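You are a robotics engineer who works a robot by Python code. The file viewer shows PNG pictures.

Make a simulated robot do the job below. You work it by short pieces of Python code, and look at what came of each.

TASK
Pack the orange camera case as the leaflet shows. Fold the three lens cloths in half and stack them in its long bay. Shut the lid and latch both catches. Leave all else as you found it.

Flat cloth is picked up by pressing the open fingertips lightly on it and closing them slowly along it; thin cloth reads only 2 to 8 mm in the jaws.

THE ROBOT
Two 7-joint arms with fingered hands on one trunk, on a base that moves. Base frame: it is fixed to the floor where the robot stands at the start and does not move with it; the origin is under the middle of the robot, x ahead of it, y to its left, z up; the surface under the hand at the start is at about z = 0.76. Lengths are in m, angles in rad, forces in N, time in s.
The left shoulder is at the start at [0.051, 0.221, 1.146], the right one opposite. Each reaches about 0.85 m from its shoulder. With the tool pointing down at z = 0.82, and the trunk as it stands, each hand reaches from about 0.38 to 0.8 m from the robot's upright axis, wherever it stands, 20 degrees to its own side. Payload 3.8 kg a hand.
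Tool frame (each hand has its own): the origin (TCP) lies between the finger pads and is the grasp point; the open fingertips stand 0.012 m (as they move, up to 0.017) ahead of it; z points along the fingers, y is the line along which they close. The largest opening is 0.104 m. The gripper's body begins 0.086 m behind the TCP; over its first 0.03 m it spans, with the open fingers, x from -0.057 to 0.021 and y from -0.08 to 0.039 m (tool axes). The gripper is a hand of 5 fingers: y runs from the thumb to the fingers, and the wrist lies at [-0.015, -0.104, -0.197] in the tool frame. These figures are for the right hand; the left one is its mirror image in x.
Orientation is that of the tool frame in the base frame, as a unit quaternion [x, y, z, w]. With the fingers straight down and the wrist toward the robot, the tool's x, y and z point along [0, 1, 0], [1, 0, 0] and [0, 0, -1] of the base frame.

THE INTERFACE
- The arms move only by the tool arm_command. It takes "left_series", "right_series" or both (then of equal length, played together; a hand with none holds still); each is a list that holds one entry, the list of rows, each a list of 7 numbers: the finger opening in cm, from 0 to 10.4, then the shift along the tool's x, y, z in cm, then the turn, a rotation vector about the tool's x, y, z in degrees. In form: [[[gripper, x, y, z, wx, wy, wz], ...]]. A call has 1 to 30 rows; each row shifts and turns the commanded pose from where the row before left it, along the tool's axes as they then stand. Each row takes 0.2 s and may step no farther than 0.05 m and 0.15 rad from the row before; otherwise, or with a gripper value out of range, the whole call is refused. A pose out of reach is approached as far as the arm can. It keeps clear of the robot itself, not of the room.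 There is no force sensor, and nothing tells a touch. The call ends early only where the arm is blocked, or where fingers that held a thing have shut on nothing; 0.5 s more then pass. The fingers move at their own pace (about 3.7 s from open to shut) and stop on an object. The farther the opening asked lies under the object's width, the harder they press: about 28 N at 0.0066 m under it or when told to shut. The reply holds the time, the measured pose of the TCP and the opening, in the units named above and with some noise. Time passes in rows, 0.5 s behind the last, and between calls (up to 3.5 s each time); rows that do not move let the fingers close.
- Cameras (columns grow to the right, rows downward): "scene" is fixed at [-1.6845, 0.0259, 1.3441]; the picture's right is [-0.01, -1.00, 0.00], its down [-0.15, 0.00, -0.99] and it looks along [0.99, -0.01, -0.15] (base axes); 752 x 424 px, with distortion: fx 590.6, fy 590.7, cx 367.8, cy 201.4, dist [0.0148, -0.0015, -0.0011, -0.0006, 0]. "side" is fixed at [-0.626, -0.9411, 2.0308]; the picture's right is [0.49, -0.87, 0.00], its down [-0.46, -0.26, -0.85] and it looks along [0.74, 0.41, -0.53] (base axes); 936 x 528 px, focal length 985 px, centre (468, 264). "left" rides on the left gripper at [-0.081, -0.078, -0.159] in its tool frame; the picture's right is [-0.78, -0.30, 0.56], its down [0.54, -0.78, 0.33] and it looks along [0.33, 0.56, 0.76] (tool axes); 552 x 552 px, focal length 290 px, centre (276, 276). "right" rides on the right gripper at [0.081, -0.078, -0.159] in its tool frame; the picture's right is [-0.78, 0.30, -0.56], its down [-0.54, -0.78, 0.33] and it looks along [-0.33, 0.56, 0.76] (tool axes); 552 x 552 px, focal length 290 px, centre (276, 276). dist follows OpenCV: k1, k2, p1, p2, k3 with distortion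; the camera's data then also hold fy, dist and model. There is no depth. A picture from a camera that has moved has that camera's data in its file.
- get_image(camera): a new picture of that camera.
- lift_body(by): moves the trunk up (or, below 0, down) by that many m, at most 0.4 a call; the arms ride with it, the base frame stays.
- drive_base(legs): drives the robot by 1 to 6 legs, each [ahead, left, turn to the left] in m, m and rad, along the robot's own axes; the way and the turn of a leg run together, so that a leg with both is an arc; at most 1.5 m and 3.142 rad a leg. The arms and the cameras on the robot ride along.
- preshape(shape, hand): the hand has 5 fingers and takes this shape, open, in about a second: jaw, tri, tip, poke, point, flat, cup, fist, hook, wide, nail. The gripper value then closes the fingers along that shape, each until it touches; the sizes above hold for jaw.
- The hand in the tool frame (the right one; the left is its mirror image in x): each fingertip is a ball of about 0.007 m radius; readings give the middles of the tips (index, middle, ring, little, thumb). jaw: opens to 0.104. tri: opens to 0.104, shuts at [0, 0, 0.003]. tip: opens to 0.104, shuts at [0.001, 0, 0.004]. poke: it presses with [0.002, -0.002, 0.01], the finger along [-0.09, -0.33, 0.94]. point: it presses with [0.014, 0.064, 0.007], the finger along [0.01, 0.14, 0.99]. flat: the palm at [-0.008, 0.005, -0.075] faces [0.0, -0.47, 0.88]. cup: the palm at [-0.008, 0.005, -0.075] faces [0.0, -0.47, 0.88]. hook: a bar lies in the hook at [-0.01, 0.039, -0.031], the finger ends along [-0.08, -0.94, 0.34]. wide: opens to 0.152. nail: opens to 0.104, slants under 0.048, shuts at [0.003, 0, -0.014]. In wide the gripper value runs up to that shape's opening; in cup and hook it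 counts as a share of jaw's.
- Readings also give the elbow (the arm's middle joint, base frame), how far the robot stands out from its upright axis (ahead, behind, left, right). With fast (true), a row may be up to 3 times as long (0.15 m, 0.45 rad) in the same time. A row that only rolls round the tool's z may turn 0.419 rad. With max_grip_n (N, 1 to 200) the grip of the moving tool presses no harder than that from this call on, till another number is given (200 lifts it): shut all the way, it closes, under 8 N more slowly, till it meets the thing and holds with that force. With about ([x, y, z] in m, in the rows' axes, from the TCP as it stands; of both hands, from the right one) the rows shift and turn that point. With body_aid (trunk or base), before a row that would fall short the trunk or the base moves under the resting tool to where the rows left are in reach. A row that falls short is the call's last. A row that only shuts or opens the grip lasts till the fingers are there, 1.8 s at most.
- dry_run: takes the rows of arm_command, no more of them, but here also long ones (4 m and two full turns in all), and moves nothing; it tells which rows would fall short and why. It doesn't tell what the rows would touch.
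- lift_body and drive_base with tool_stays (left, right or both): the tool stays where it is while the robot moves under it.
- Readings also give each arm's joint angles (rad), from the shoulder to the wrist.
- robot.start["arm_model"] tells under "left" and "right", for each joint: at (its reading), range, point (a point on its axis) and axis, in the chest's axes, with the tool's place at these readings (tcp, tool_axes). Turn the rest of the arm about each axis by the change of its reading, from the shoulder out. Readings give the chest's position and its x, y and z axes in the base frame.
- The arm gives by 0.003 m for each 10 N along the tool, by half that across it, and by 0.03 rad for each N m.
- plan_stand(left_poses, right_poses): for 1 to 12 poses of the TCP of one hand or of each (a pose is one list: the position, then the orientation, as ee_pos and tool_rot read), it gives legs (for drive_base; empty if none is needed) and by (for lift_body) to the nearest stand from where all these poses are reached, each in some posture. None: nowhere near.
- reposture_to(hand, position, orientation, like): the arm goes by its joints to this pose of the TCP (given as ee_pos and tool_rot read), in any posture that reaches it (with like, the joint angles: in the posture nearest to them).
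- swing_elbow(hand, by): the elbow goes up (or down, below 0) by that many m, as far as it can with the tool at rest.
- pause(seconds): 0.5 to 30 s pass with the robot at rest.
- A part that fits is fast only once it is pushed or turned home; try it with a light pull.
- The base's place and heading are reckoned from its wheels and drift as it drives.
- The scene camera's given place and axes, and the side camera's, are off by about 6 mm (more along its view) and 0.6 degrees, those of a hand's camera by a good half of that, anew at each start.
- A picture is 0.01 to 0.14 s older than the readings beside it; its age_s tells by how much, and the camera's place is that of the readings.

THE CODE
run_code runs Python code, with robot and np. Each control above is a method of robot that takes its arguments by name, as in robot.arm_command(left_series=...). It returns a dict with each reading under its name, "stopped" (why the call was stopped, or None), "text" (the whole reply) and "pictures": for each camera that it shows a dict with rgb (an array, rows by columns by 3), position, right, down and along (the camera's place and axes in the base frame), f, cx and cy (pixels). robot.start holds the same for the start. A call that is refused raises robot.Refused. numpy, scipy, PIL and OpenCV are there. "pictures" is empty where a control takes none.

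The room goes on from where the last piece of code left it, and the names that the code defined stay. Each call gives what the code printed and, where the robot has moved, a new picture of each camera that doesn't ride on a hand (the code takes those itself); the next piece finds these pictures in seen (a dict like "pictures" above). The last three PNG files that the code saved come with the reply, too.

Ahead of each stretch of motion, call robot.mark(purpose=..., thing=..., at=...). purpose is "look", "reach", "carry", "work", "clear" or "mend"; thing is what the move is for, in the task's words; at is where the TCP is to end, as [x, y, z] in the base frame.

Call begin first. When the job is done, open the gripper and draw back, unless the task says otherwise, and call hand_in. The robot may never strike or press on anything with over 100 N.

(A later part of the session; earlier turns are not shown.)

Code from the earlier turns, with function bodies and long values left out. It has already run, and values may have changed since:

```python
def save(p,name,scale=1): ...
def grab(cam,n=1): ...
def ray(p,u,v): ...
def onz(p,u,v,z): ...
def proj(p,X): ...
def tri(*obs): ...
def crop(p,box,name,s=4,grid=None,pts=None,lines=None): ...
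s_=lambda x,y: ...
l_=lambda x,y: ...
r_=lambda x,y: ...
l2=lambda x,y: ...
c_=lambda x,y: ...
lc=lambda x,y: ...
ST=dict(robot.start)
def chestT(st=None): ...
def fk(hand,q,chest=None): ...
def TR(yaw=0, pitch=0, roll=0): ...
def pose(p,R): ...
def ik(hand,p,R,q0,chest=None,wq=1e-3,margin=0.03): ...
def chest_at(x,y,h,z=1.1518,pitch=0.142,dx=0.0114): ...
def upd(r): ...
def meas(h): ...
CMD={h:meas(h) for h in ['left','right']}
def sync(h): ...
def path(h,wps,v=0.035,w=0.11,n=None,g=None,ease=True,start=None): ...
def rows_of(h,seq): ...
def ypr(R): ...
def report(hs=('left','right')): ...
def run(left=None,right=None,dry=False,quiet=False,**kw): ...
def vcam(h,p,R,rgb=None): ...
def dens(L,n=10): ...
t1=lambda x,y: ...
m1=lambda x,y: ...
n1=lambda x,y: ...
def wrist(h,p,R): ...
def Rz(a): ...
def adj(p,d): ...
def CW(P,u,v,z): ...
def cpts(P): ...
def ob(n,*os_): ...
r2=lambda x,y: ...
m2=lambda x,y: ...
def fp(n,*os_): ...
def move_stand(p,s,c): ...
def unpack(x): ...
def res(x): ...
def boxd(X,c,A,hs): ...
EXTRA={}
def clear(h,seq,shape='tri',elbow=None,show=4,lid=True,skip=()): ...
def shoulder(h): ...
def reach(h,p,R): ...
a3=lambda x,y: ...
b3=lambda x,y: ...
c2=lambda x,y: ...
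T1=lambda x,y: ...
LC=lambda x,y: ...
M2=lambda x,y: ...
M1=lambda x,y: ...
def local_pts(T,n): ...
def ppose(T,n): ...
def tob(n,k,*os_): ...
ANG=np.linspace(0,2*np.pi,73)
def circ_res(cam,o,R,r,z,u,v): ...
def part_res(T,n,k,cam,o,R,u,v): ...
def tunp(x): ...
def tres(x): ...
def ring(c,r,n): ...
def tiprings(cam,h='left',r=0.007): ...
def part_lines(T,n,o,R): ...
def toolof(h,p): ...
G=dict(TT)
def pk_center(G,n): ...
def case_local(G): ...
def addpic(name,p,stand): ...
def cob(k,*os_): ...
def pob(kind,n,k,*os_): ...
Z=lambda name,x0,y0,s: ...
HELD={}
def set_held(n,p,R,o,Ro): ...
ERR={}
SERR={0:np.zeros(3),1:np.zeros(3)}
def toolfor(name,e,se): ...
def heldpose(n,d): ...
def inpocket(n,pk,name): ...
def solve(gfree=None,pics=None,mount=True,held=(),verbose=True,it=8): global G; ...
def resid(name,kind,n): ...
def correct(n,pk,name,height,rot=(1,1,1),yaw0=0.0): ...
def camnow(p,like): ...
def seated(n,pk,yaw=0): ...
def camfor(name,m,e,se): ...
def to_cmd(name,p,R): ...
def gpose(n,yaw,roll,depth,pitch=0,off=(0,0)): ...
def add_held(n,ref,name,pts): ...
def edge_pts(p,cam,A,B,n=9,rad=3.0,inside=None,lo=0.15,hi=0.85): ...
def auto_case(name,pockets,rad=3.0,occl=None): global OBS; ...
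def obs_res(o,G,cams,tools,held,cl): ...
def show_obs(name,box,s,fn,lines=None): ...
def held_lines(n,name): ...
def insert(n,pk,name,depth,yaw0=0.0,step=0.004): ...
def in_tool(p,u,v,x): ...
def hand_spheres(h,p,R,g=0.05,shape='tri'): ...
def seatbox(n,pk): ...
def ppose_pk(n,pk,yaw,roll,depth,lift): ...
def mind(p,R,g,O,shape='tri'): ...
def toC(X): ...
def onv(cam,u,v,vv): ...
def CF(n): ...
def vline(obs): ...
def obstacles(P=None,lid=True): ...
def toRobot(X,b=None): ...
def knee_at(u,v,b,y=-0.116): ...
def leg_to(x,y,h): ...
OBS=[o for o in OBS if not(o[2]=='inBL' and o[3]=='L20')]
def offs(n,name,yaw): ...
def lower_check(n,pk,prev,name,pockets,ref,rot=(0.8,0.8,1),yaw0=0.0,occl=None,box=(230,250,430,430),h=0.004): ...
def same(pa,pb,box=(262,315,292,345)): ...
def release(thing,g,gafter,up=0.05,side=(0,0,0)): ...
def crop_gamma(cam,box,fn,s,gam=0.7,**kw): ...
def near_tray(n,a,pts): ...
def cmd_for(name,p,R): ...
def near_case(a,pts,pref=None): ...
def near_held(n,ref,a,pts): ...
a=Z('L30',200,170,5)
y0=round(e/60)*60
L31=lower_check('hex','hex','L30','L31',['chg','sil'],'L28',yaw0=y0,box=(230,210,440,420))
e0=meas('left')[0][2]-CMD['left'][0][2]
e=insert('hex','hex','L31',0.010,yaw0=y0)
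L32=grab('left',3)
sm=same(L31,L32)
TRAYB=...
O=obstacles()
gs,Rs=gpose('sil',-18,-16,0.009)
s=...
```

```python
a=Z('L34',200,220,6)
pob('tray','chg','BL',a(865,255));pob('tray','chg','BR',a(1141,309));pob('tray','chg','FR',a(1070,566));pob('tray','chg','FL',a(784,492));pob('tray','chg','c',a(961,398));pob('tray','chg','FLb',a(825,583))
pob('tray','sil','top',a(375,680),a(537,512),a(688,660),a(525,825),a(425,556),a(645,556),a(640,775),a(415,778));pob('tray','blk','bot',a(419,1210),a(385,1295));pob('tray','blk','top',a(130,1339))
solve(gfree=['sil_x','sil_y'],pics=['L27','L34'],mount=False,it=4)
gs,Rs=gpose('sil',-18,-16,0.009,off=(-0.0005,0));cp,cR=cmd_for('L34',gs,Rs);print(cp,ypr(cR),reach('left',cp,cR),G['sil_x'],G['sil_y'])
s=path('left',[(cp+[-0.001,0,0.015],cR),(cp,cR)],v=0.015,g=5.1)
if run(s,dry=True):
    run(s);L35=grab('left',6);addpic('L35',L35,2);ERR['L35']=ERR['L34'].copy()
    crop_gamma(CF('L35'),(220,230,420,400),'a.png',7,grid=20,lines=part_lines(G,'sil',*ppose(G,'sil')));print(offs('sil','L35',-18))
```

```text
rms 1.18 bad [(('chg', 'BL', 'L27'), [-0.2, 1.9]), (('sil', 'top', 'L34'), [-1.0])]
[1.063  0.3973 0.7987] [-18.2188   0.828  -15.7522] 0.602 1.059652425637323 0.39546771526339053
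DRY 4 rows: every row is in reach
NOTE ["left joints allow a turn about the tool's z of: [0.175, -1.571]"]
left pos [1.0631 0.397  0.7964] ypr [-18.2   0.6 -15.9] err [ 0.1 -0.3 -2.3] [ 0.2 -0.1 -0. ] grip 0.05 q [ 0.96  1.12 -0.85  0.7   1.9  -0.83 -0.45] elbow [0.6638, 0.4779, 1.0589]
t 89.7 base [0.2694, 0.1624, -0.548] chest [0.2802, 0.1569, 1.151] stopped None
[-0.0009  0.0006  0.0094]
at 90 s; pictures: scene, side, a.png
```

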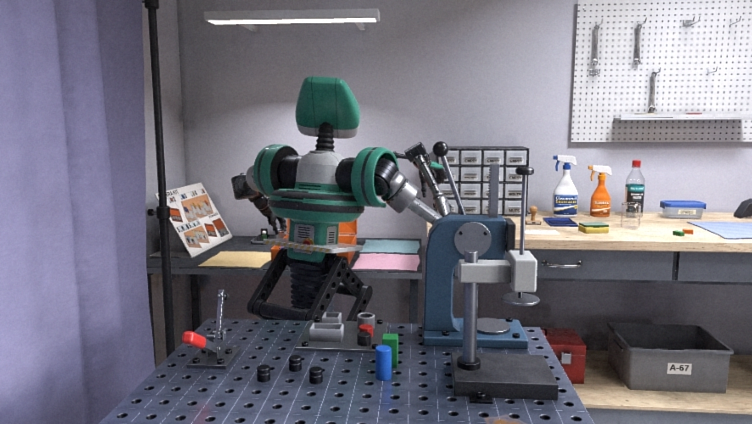

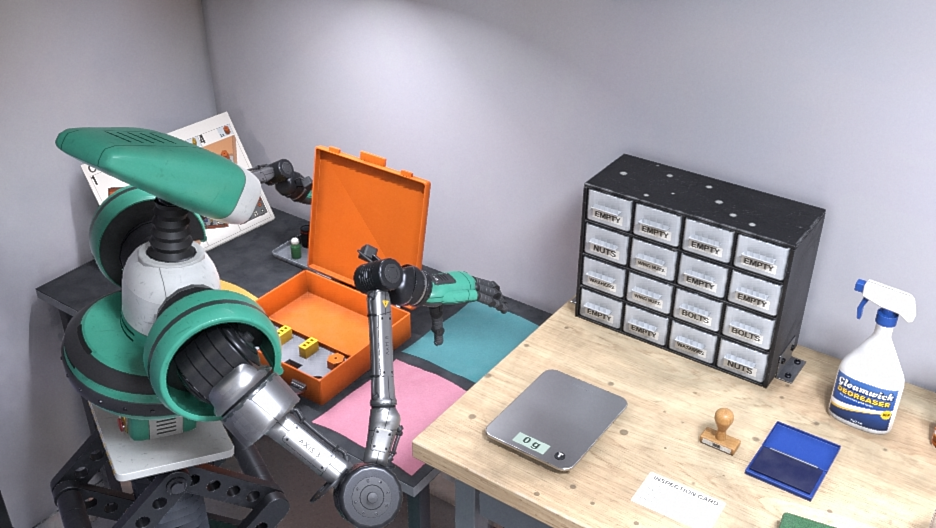

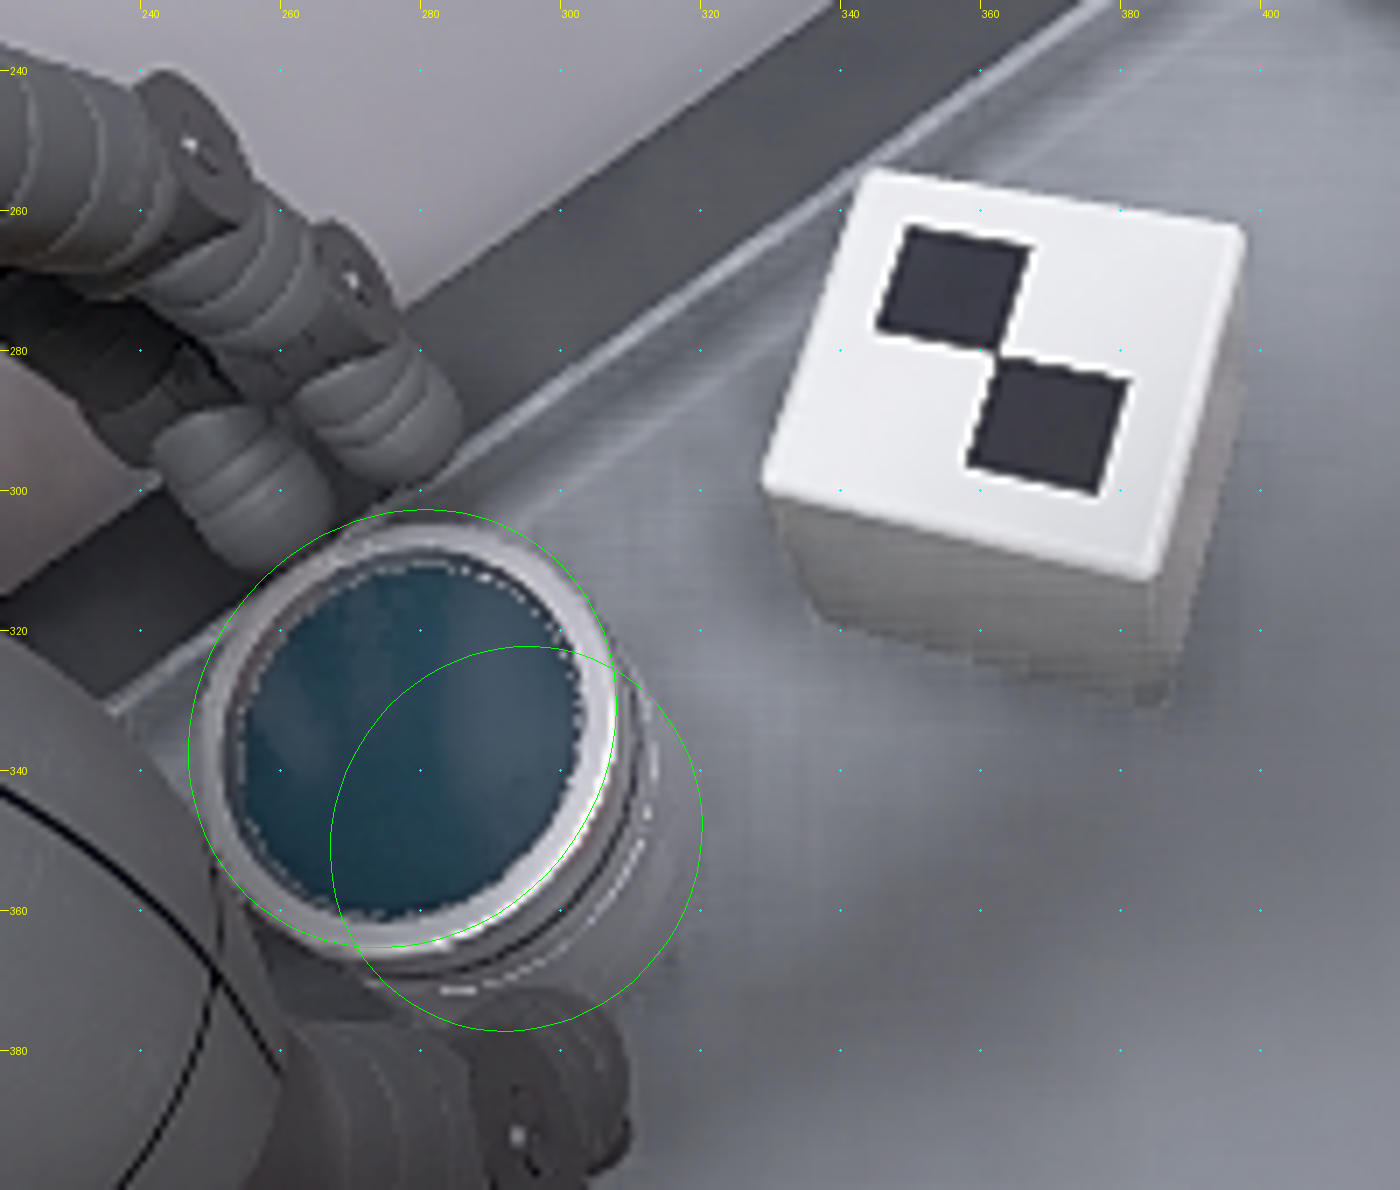

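```python
a=Z('L35',220,230,7)
pob('tray','chg','BL',a(866,165));pob('tray','chg','BR',a(1249,227));pob('tray','chg','FR',a(1154,585));pob('tray','chg','FL',a(757,490));pob('tray','chg','c',a(999,354));pob('tray','chg','FLb',a(818,620))
pob('tray','sil','top',a(197,750),a(425,520),a(620,715),a(385,958),a(265,590),a(562,575),a(552,882),a(245,895))
solve(gfree=[],pics=['L34','L35'],mount=False,it=4);o=offs('sil','L35',-18);print(o)
cp=cp+Rz(-18)@np.array([o[0]-0.0007,o[1]*0.7,0])
run([(cp,cR,5.1),(cp,cR,5.1),(cp,cR,0),(cp,cR,0)],max_grip_n=10);print(ST['left_fingertips'])
L36=grab('left',6);addpic('L36',L36,2);ERR['L36']=ERR['L35'].copy();crop_gamma(L36,(220,230,420,400),'a.png',7,grid=20)
EXTRA.pop('Tsil')
if 0.034<ST['left_grip_width']<0.044:
    pk_,Rp=ppose_pk('sil','sil',-92,-16,0.009,0.052);pk_=pk_+[0.004,0.0,0.002]
    robot.mark(purpose='carry',thing='silver lens',at=pk_.tolist())
    s=path('left',[(cp+[-0.003,0.002,0.03],cR),(cp+[-0.045,0.015,0.07],cR),((0.90,0.435,0.878),TR(-40,0,-16)),((0.77,0.37,0.878),TR(-75,0,-16)),(pk_+[0.035,0.02,0.018],Rp),(pk_,Rp)],v=0.04,w=0.13,g=0)
    clear('left',[(a_,b_,4) for a_,b_,_ in s])
    if run(s,dry=True):
        run(s);L37=grab('left',6);addpic('L37',L37,2);ERR['L37']=ERR['L24'].copy();cl=case_local(G)
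        crop_gamma(CF('L37'),(200,170,500,470),'b.png',5,0.8,grid=20,pts=[CW(G,*cl[k]) for k in cl if k[:2] in('a2','ch','a1') and k[-1]!='b'])
```

```text
rms 0.94 bad [(('sil', 'top', 'L34'), [-1.0])]
[-0.0013  0.0009  0.0078]
NOTE ["left joints allow a turn about the tool's z of: [0.175, -1.571]"]
left pos [1.0605 0.3985 0.7966] ypr [-18.3   0.5 -15.8] err [-0.8 -0.  -2.1] [ 0.3 -0.1 -0.1] grip 0.0354 q [ 0.95  1.13 -0.85  0.72  1.9  -0.82 -0.44] elbow [0.6608, 0.4822, 1.059]
t 92.0 base [0.2694, 0.1623, -0.548] chest [0.2802, 0.1569, 1.151] stopped None
[[-0.0094, 0.0244, 0.0042], [0.0085, 0.0244, 0.0041], [0.0248, -0.0074, -0.062], [0.036, -0.0066, -0.0669], [-0.0003, -0.0269, 0.0032]]
clear: [('wall', np.float64(0.021), 'finger', 0), ('wF', np.float64(0.029), 'finger', 16), ('Tblk', np.float64(0.034), 'thumb', 0), ('Tchg', np.float64(0.037), 'finger', 0)]
DRY 17 rows: every row is in reach
NOTE ["left joints allow a turn about the tool's z of: [2.967, -0.349]"]
left pos [0.6077 0.2497 0.8491] ypr [-97.9  -0.  -16.1] err [-0.3 -0.8 -0. ] [ 0.  -0.1 -0. ] grip 0.0347 q [ 0.76  1.9  -1.16  2.39  2.22 -0.75 -1.02] elbow [0.5501, 0.5849, 1.21]
t 95.9 base [0.2694, 0.1624, -0.548] chest [0.2798, 0.1569, 1.1516] stopped None
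at 96 s; pictures: scene, side, a.png, b.png
```

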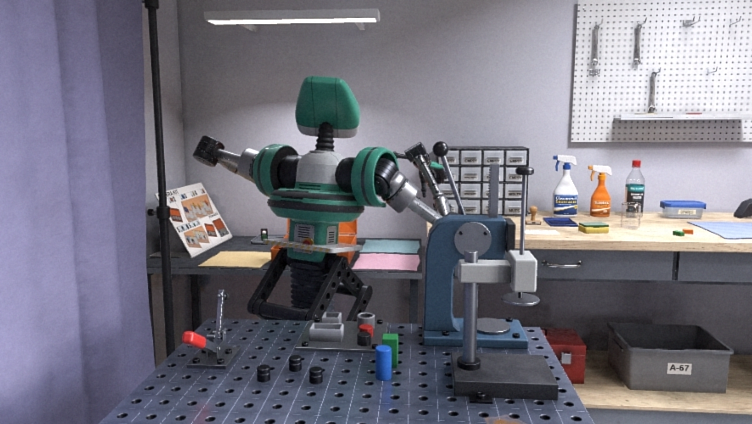

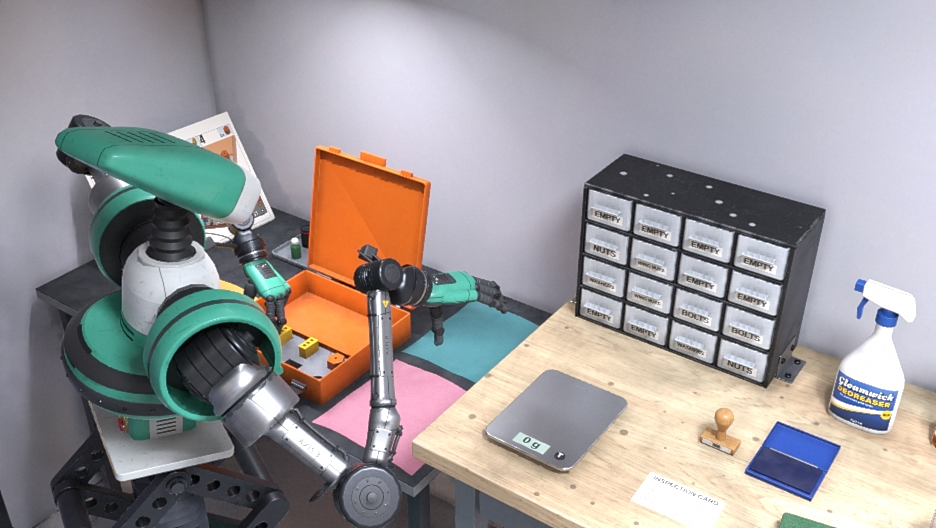

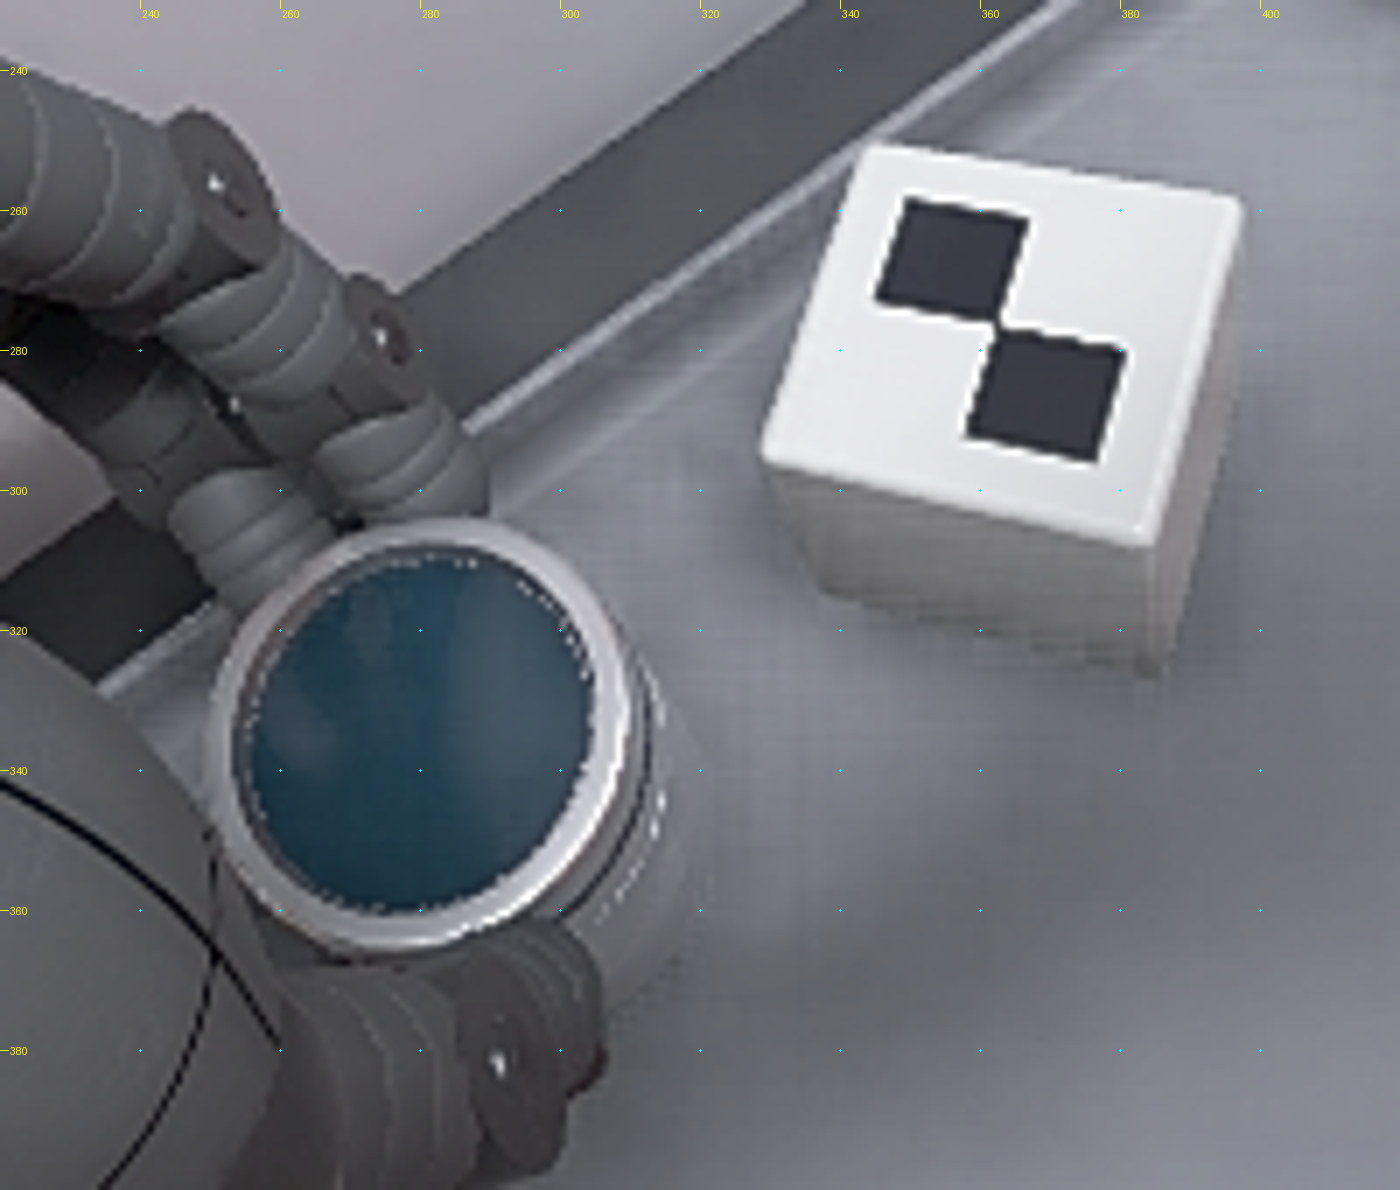

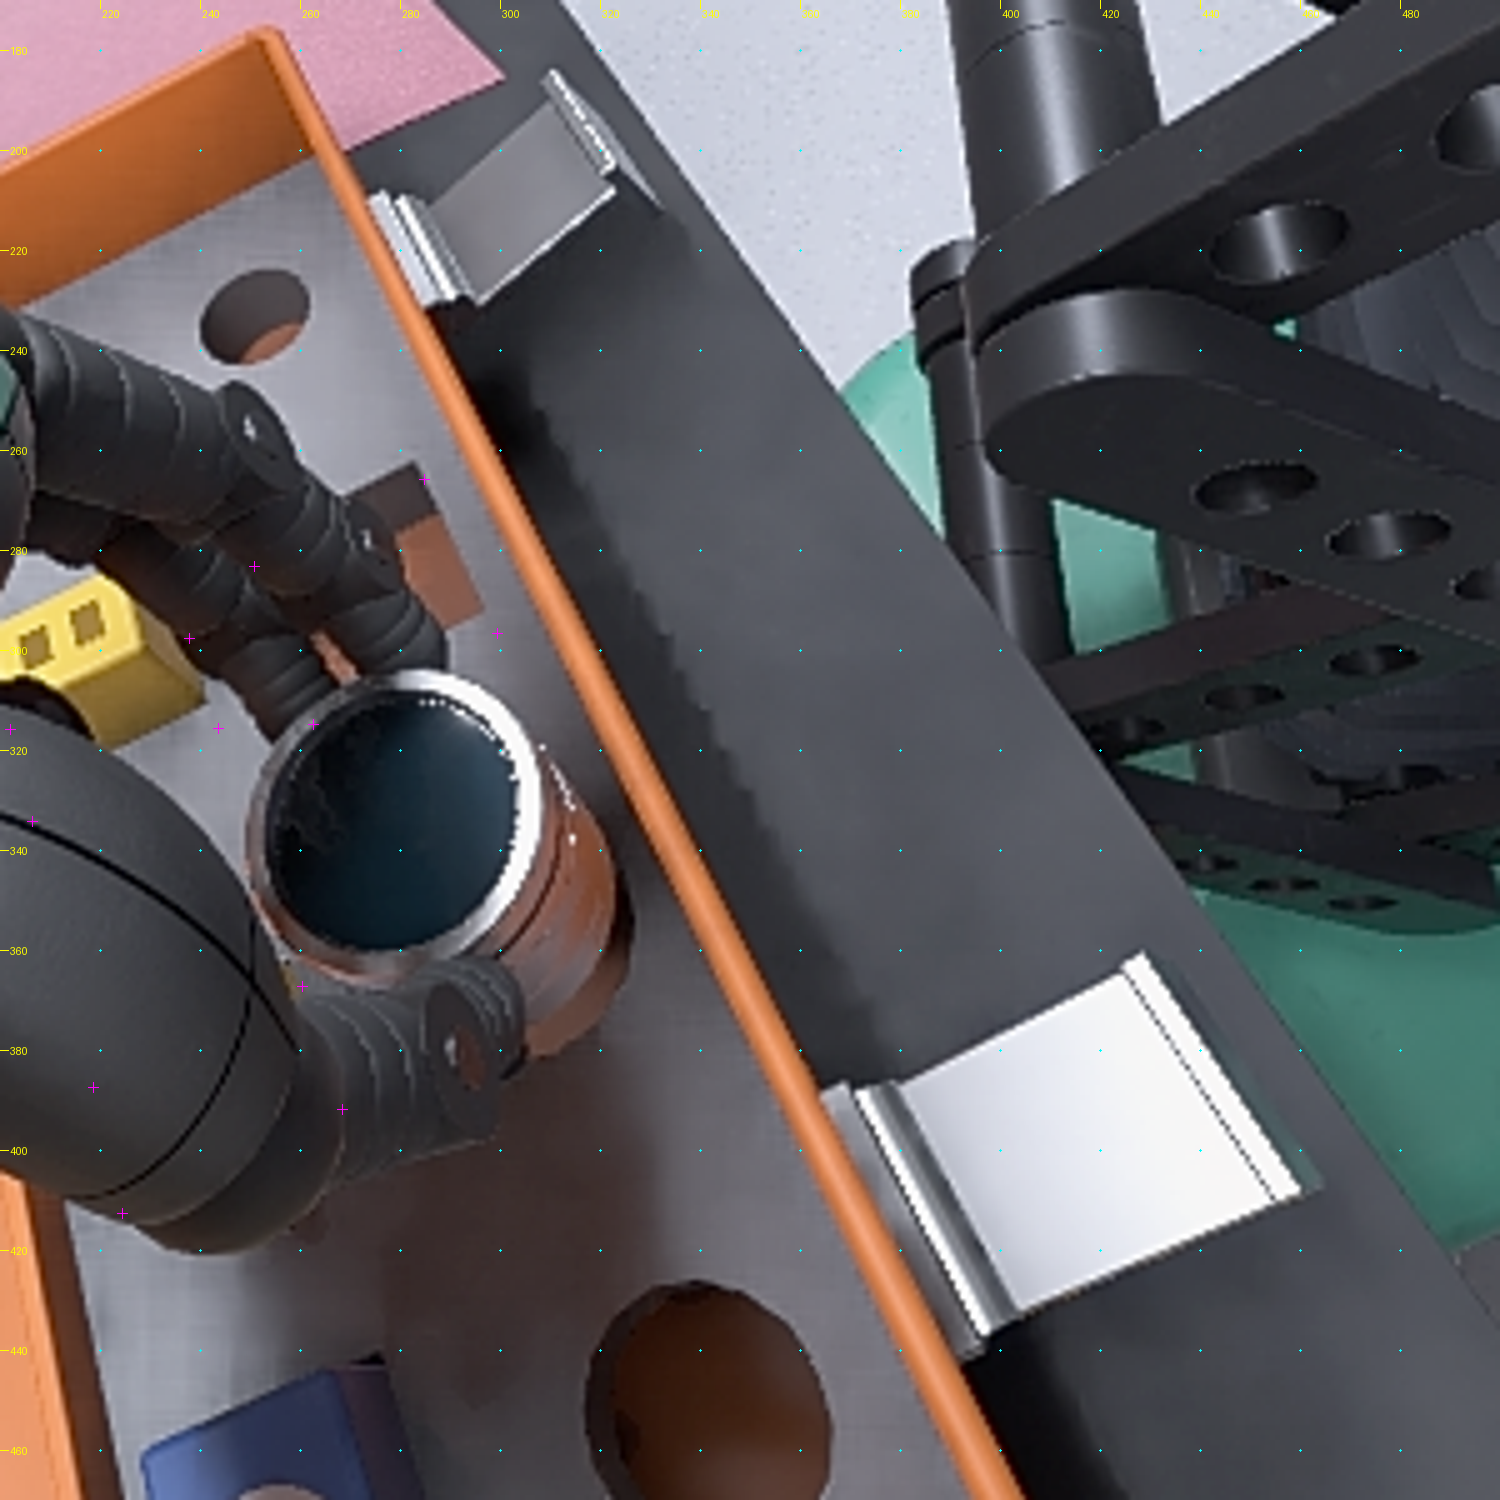

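```python
a=Z('L37',200,170,5)
cob('chgFR',a(416,459));cob('chgFL',a(487,608));cob('a2FL',a(208,703));cob('blueFR',a(382,1353))
pob('pocket','grn','top',a(199,332),a(272,269),a(311,300),a(240,365));pob('pocket','blk','top',a(585,1405),a(695,1280),a(833,1435),a(795,1330),a(620,1312));pob('pocket','sil','top',a(634,925),a(545,1057),a(612,1008))
solve(gfree=[],pics=['L34','L35','L37'],mount=False,it=4)
set_held('sil',*toolfor('L35',ERR['L35'],SERR),*ppose(G,'sil'));HELD['sil']['o']+=np.array([0,0.001,0])
b=Z('L36',220,230,7)
pob('held','sil','top',a(245,840),a(425,670),a(550,805),a(385,986),a(296,722),a(505,708),a(502,925),a(285,945));pob('held','sil','bot',a(616,900),a(600,972),a(560,1017),a(600,838))
solve(gfree=[],pics=['L34','L35','L37'],held=['sil'],mount=False,it=5);print(HELD['sil']['d'],inpocket('sil','sil','L37'))
show_obs('L37',(190,200,400,480),4.5,'a.png',held_lines('sil','L37'))
```

```text
rms 0.88 bad [(('sil', 'top', 'L34'), [-1.0])]
rms 0.86 bad [(('sil', 'top', 'L34'), [-1.0])]
[ 0.0215 -0.0129 -0.0179 -0.0018 -0.0027 -0.0005] (array([-0.0014,  0.0046,  0.0274]), array([ -0.5104,   2.3533, -72.8146]))
at 96 s; pictures: a.png
```

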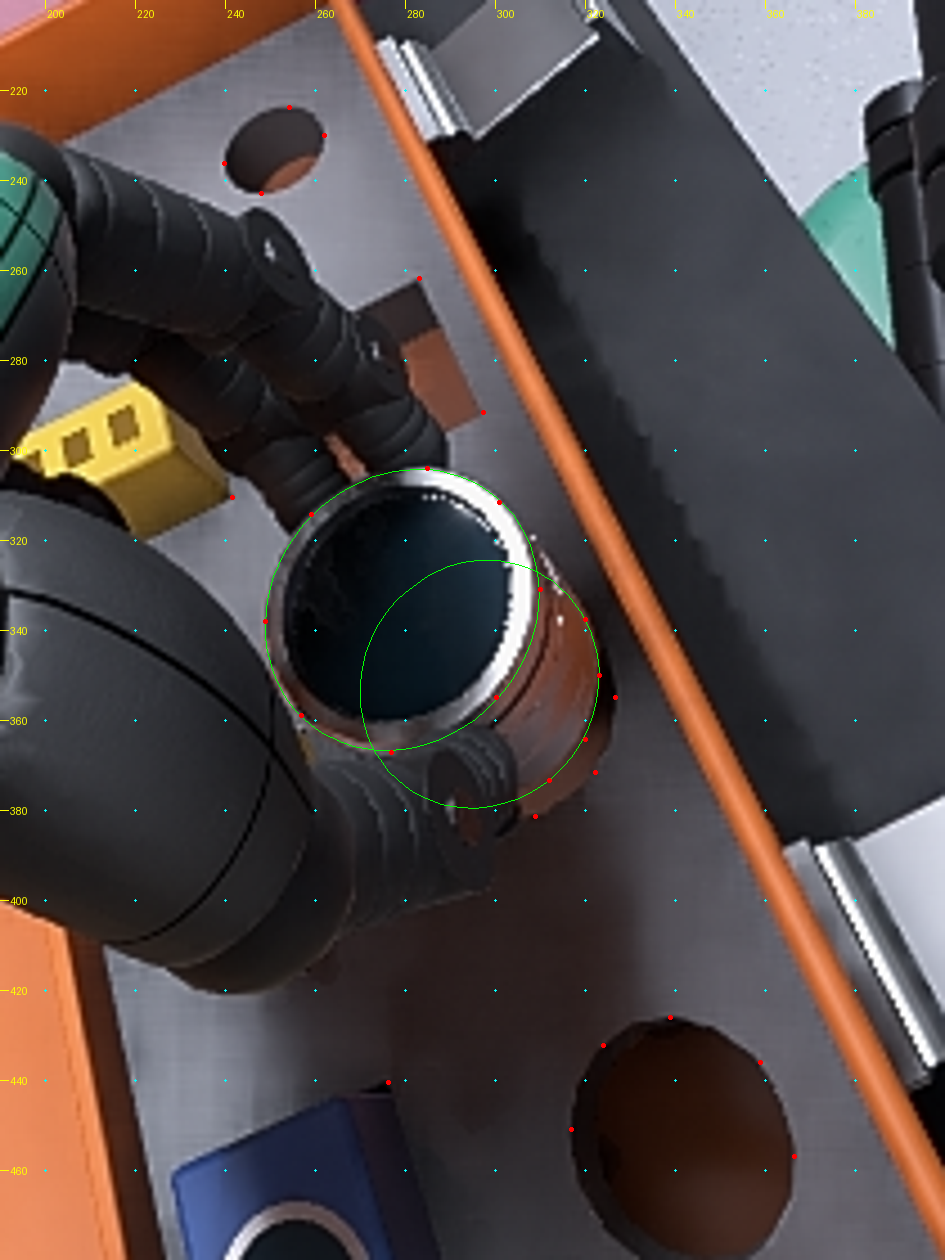

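```python
L38=lower_check('sil','sil','L37','L38',['grn','blk'],'L35',rot=(0.75,0.75,0),box=(200,190,400,500))
```

```text
NOTE ["left joints allow a turn about the tool's z of: [2.967, -0.349]"]
left pos [0.6083 0.246  0.8251] ypr [-97.8   1.5 -15.5] err [-0.2 -0.6 -0.7] [-0.  -0.4 -0.1] grip 0.0347 q [ 0.73  1.85 -1.21  2.35  2.2  -0.68 -1.08] elbow [0.56, 0.583, 1.1971]
t 97.1 base [0.2694, 0.1623, -0.548] chest [0.2798, 0.157, 1.1516] stopped None
24
rms 0.69 bad []
(array([-0.0001,  0.0003,  0.0041]), array([ -0.3311,   0.6532, -72.7158]))
at 97 s; pictures: scene, side, b.png
```

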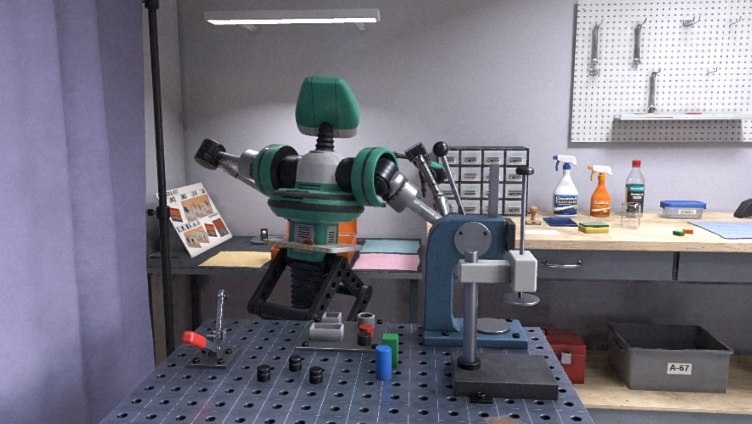

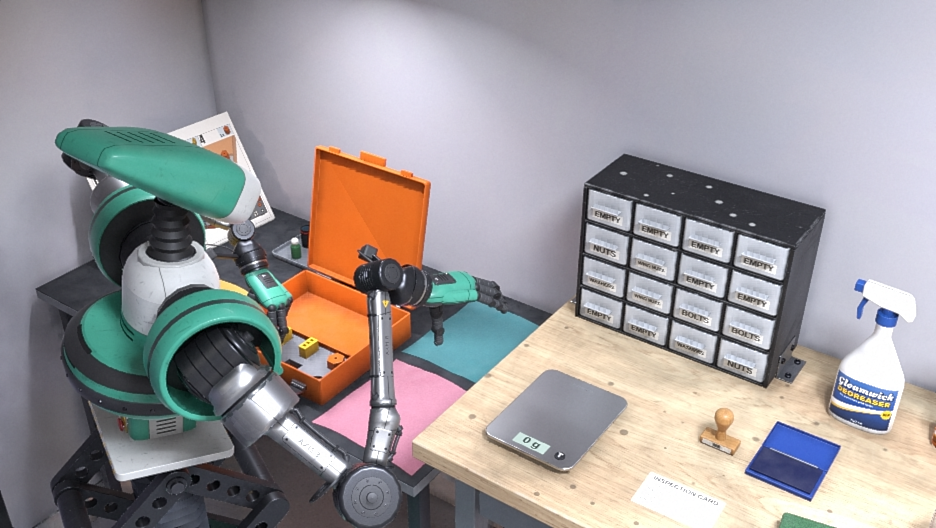

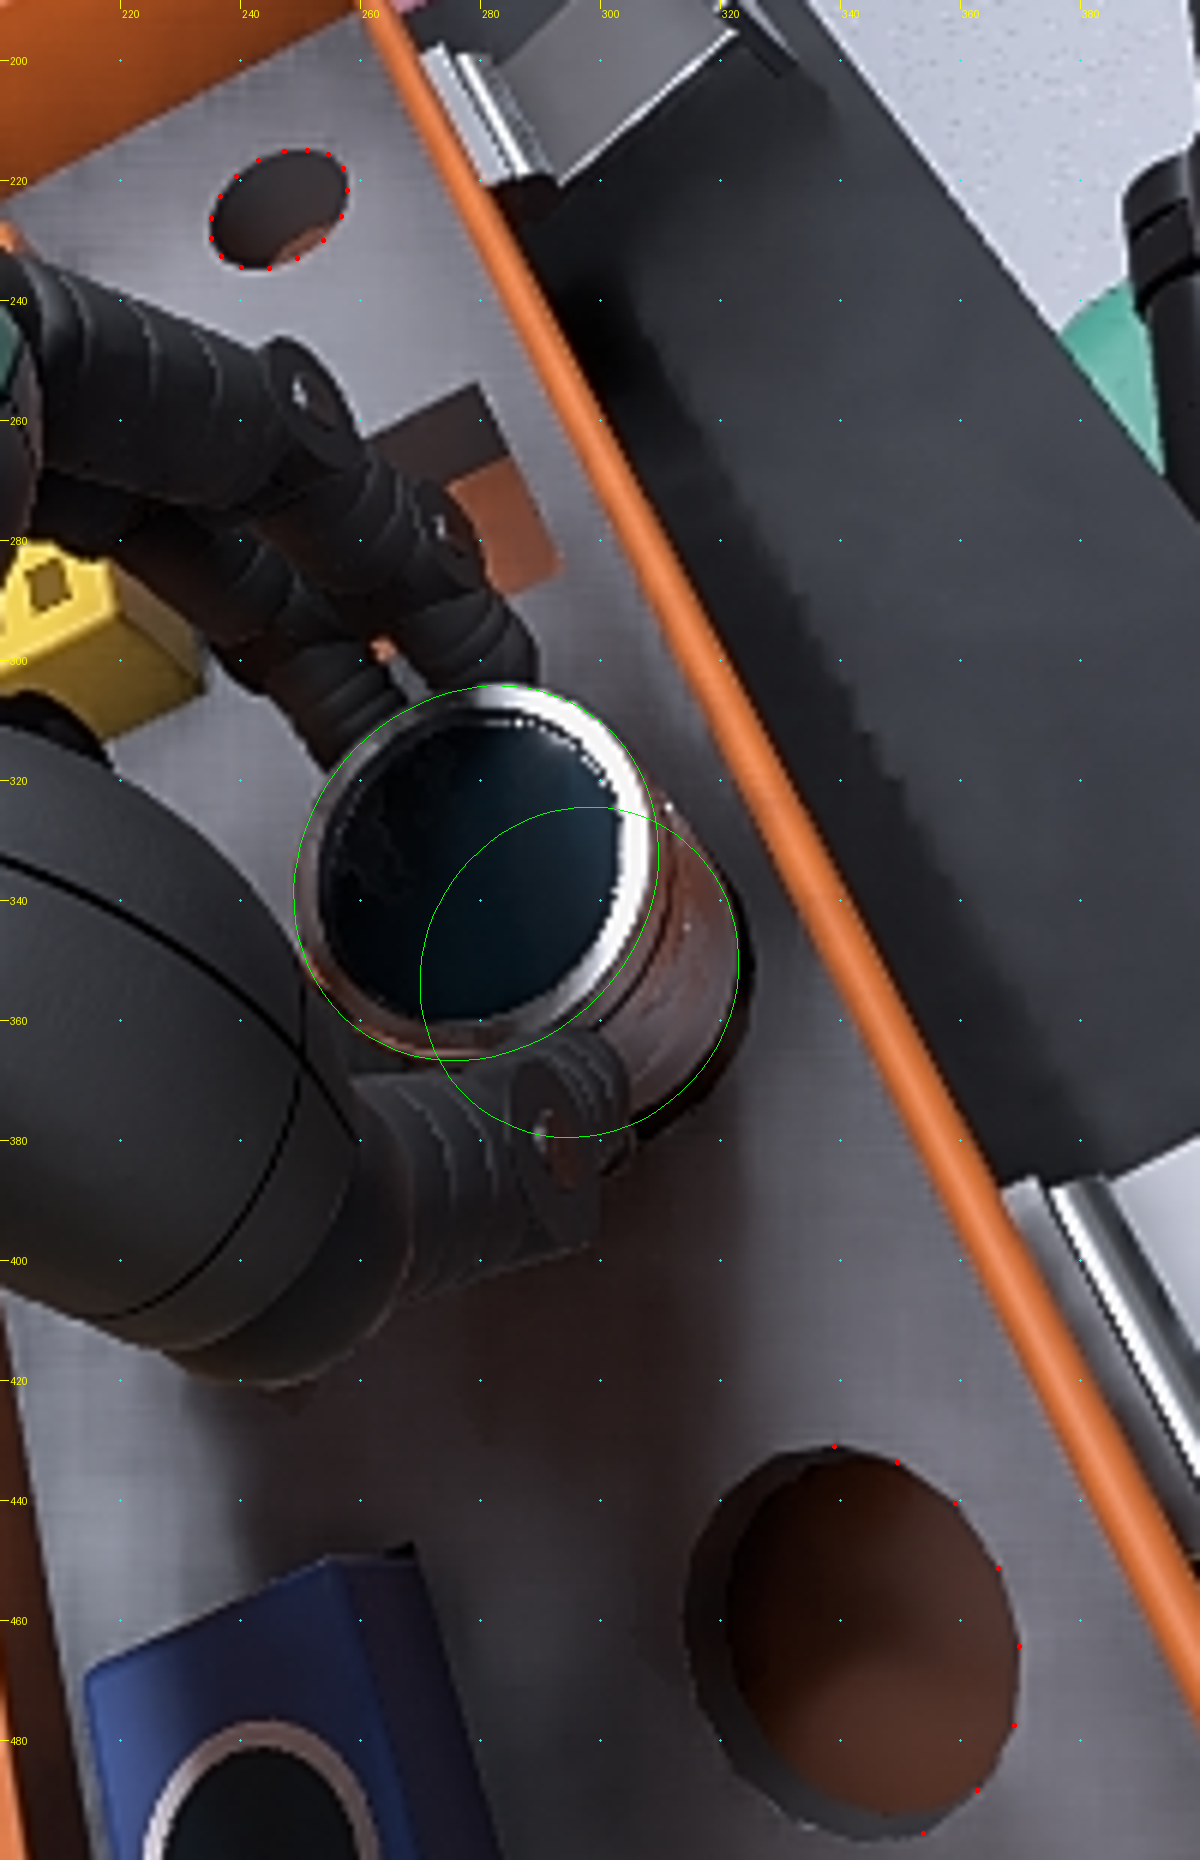

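```python
p,R=toolfor('L38',ERR['L38'],SERR);clear('left',[(p-[0,0,0.021],R,4.6)])
e0=meas('left')[0][2]-CMD['left'][0][2]
e=insert('sil','sil','L38',0.017);L39=grab('left',3);sm=same(L38,L39);print(e0,e,sm)
crop(L39,(230,260,400,420),'a.png',6,grid=20)
if e-e0<0.0016 and max(abs(sm[0]),abs(sm[1]))<=2:
    L40=release('silver lens',4.7,4.4,up=0.052)
    crop(camnow(L40,'L38'),(230,260,430,440),'b.png',6,grid=20,lines=seated('sil','sil')[1:])
EXTRA['sil']=seatbox('sil','sil')
O=obstacles();O.update(EXTRA)
for yaw,roll in [(-10,-15),(-20,-15),(-10,-10),(-20,-10),(-25,-10),(0,-12)]:
    p,R=gpose('blk',yaw,roll,0.008);d=[mind(p,R,0.042,{k:O[k]}) for k in['Tgrn','Tchg','lid','wall','leaf']]
    print(yaw,roll,reach('left',p,R),[(k,round(float(x),3)) for x,k,t in d],'pocket',[reach('left',*ppose_pk('blk','blk',y,roll,0.009,l)) for y,l in[(-90,0.05),(-100,0.05)]])
for yaw,roll in [(-90,-10),(-100,-10),(-106,-10),(-100,-15),(-75,-15)]:
    print(yaw,roll,[(l,)+tuple((round(float(d[0]),4),d[1],d[2]) for d in [mind(*ppose_pk('blk','blk',yaw,roll,0.008,l),0.035,{k:O[k] for k in['wL','wF','blue','sil']})]) for l in[0.004,0.008,0.012]])
```

```text
clear: [('wF', np.float64(0.011), 'finger', 0), ('bat1', np.float64(0.023), 'little', 0), ('bat2', np.float64(0.026), 'finger', 0), ('blue', np.float64(0.03), 'thumb', 0)]
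NOTE ["left joints allow a turn about the tool's z of: [2.967, -0.349]"]
left pos [0.6087 0.2459 0.8075] ypr [-97.8   1.6 -15.5] err [ 0.1 -0.4  2.8] [-0.1 -0.4 -0.1] grip 0.0367 q [ 0.71  1.8  -1.23  2.32  2.17 -0.66 -1.09] elbow [0.5669, 0.5808, 1.1861]
t 98.8 base [0.2695, 0.1624, -0.548] chest [0.2794, 0.1574, 1.1516] stopped None
-0.0007436291565042774 0.0027769071770601395 (3, 2, 0.58)
-10 -15 0.585 [('Tgrn', 0.008), ('Tchg', 0.09), ('lid', 0.082), ('wall', 0.05), ('leaf', 0.135)] pocket [0.296, 0.306]
-20 -15 0.605 [('Tgrn', 0.013), ('Tchg', 0.086), ('lid', 0.098), ('wall', 0.048), ('leaf', 0.137)] pocket [0.296, 0.306]
-10 -10 0.575 [('Tgrn', 0.007), ('Tchg', 0.09), ('lid', 0.065), ('wall', 0.05), ('leaf', 0.141)] pocket [0.28, 0.291]
-20 -10 0.592 [('Tgrn', 0.012), ('Tchg', 0.086), ('lid', 0.082), ('wall', 0.048), ('leaf', 0.144)] pocket [0.28, 0.291]
-25 -10 0.602 [('Tgrn', 0.015), ('Tchg', 0.084), ('lid', 0.09), ('wall', 0.048), ('leaf', 0.147)] pocket [0.28, 0.291]
0 -12 0.563 [('Tgrn', 0.005), ('Tchg', 0.095), ('lid', 0.057), ('wall', 0.051), ('leaf', 0.136)] pocket [0.287, 0.297]
-90 -10 [(0.004, (-0.0024, 'wL', 'thumb')), (0.008, (-0.0011, 'wL', 'thumb')), (0.012, (0.0012, 'wL', 'thumb'))]
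-100 -10 [(0.004, (-0.0015, 'wL', 'thumb')), (0.008, (-0.0004, 'wL', 'thumb')), (0.012, (0.0017, 'wL', 'thumb'))]
-106 -10 [(0.004, (-0.0008, 'wL', 'thumb')), (0.008, (0.0004, 'wL', 'thumb')), (0.012, (0.0025, 'wL', 'thumb'))]
-100 -15 [(0.004, (-0.0016, 'wL', 'thumb')), (0.008, (-0.0004, 'wL', 'thumb')), (0.012, (0.0018, 'wL', 'thumb'))]
-75 -15 [(0.004, (-0.0024, 'wL', 'thumb')), (0.008, (-0.0011, 'wL', 'thumb')), (0.012, (0.0016, 'wL', 'thumb'))]
at 99 s; pictures: scene, side, a.png
```

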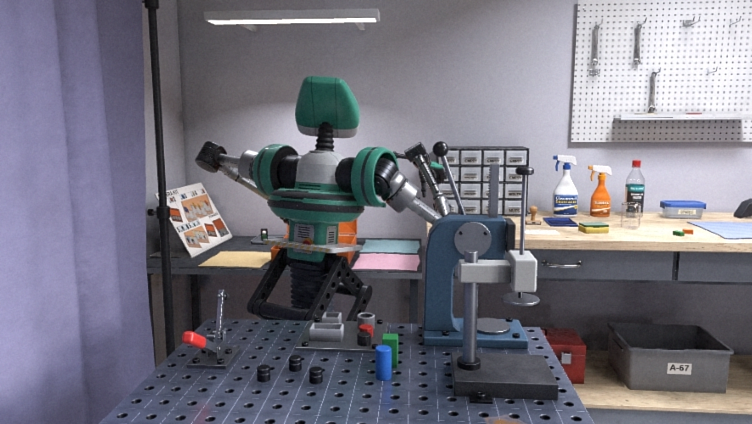

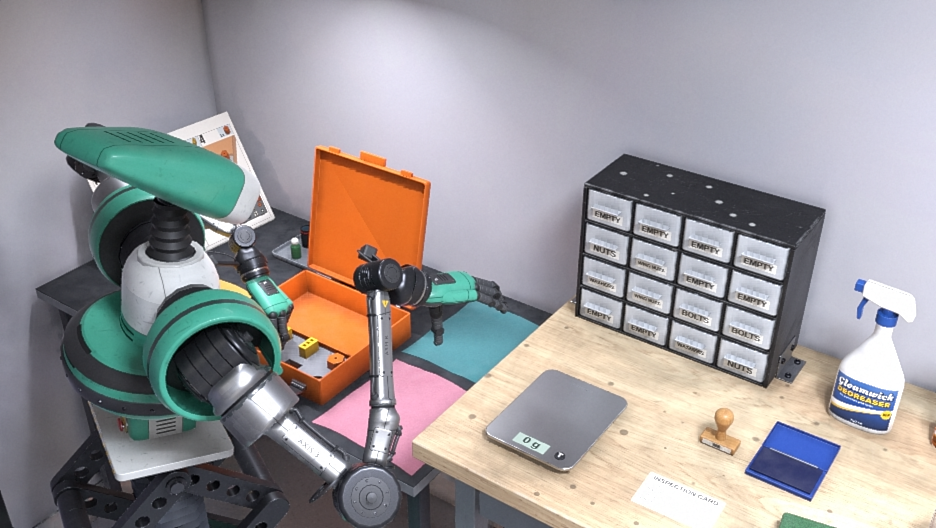

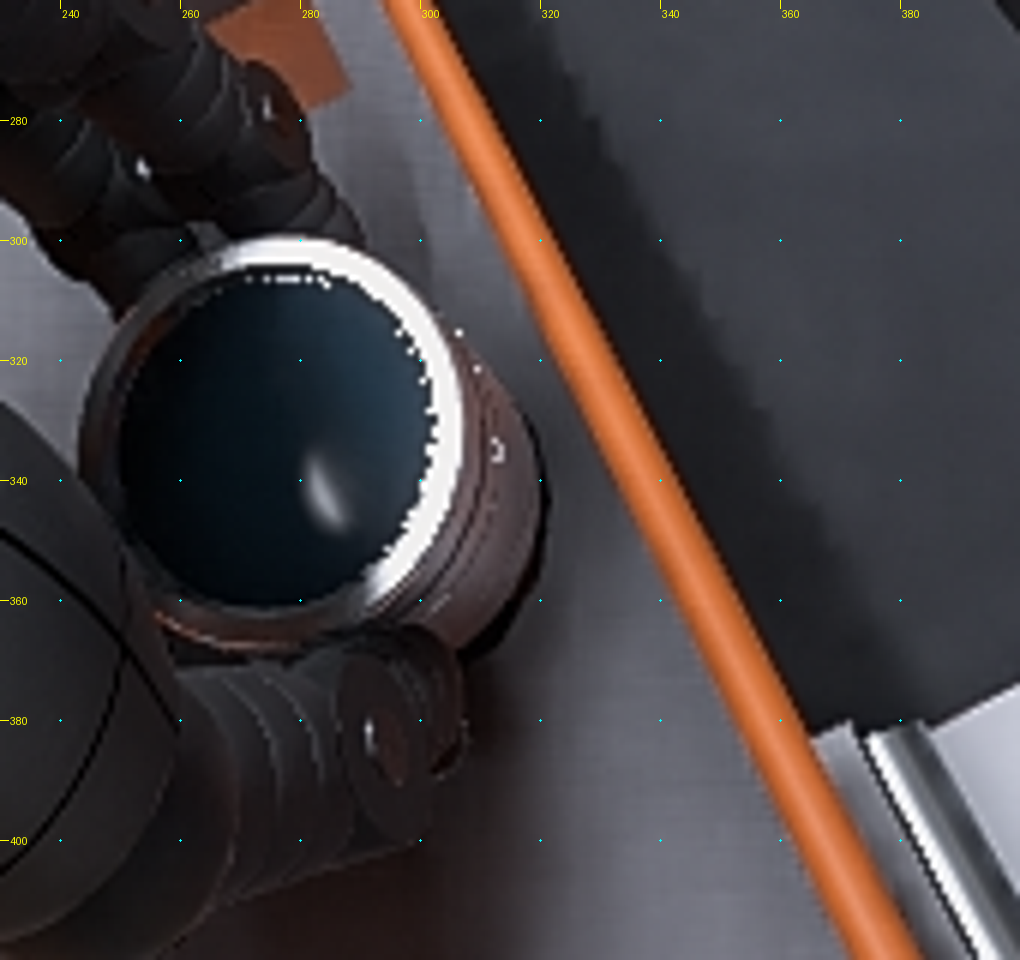

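```python
L39=grab('left',8);addpic('L39',L39,2);ERR['L39']=ERR['L38'].copy()
ad=auto_case('L39',['grn','blk']);print(len(ad))
solve(gfree=[],pics=['L37','L38','L39'],mount=False,it=4)
circ=lambda c,r:[CW(G,*(c+r*np.array([np.cos(t),np.sin(t),0]))) for t in ANG]
crop_gamma(CF('L39'),(235,290,335,385),'a.png',14,0.7,grid=10)
crop_gamma(CF('L39'),(235,290,335,385),'b.png',10,0.7,grid=10,lines=[circ(pk_center(G,'sil'),G['sr'])])
crop_gamma(CF('L38'),(235,290,335,385),'c.png',10,0.7,grid=10,lines=[circ(pk_center(G,'sil'),G['sr'])])
```

```text
24
rms 0.5 bad []
at 99 s; pictures: a.png, b.png, c.png
```

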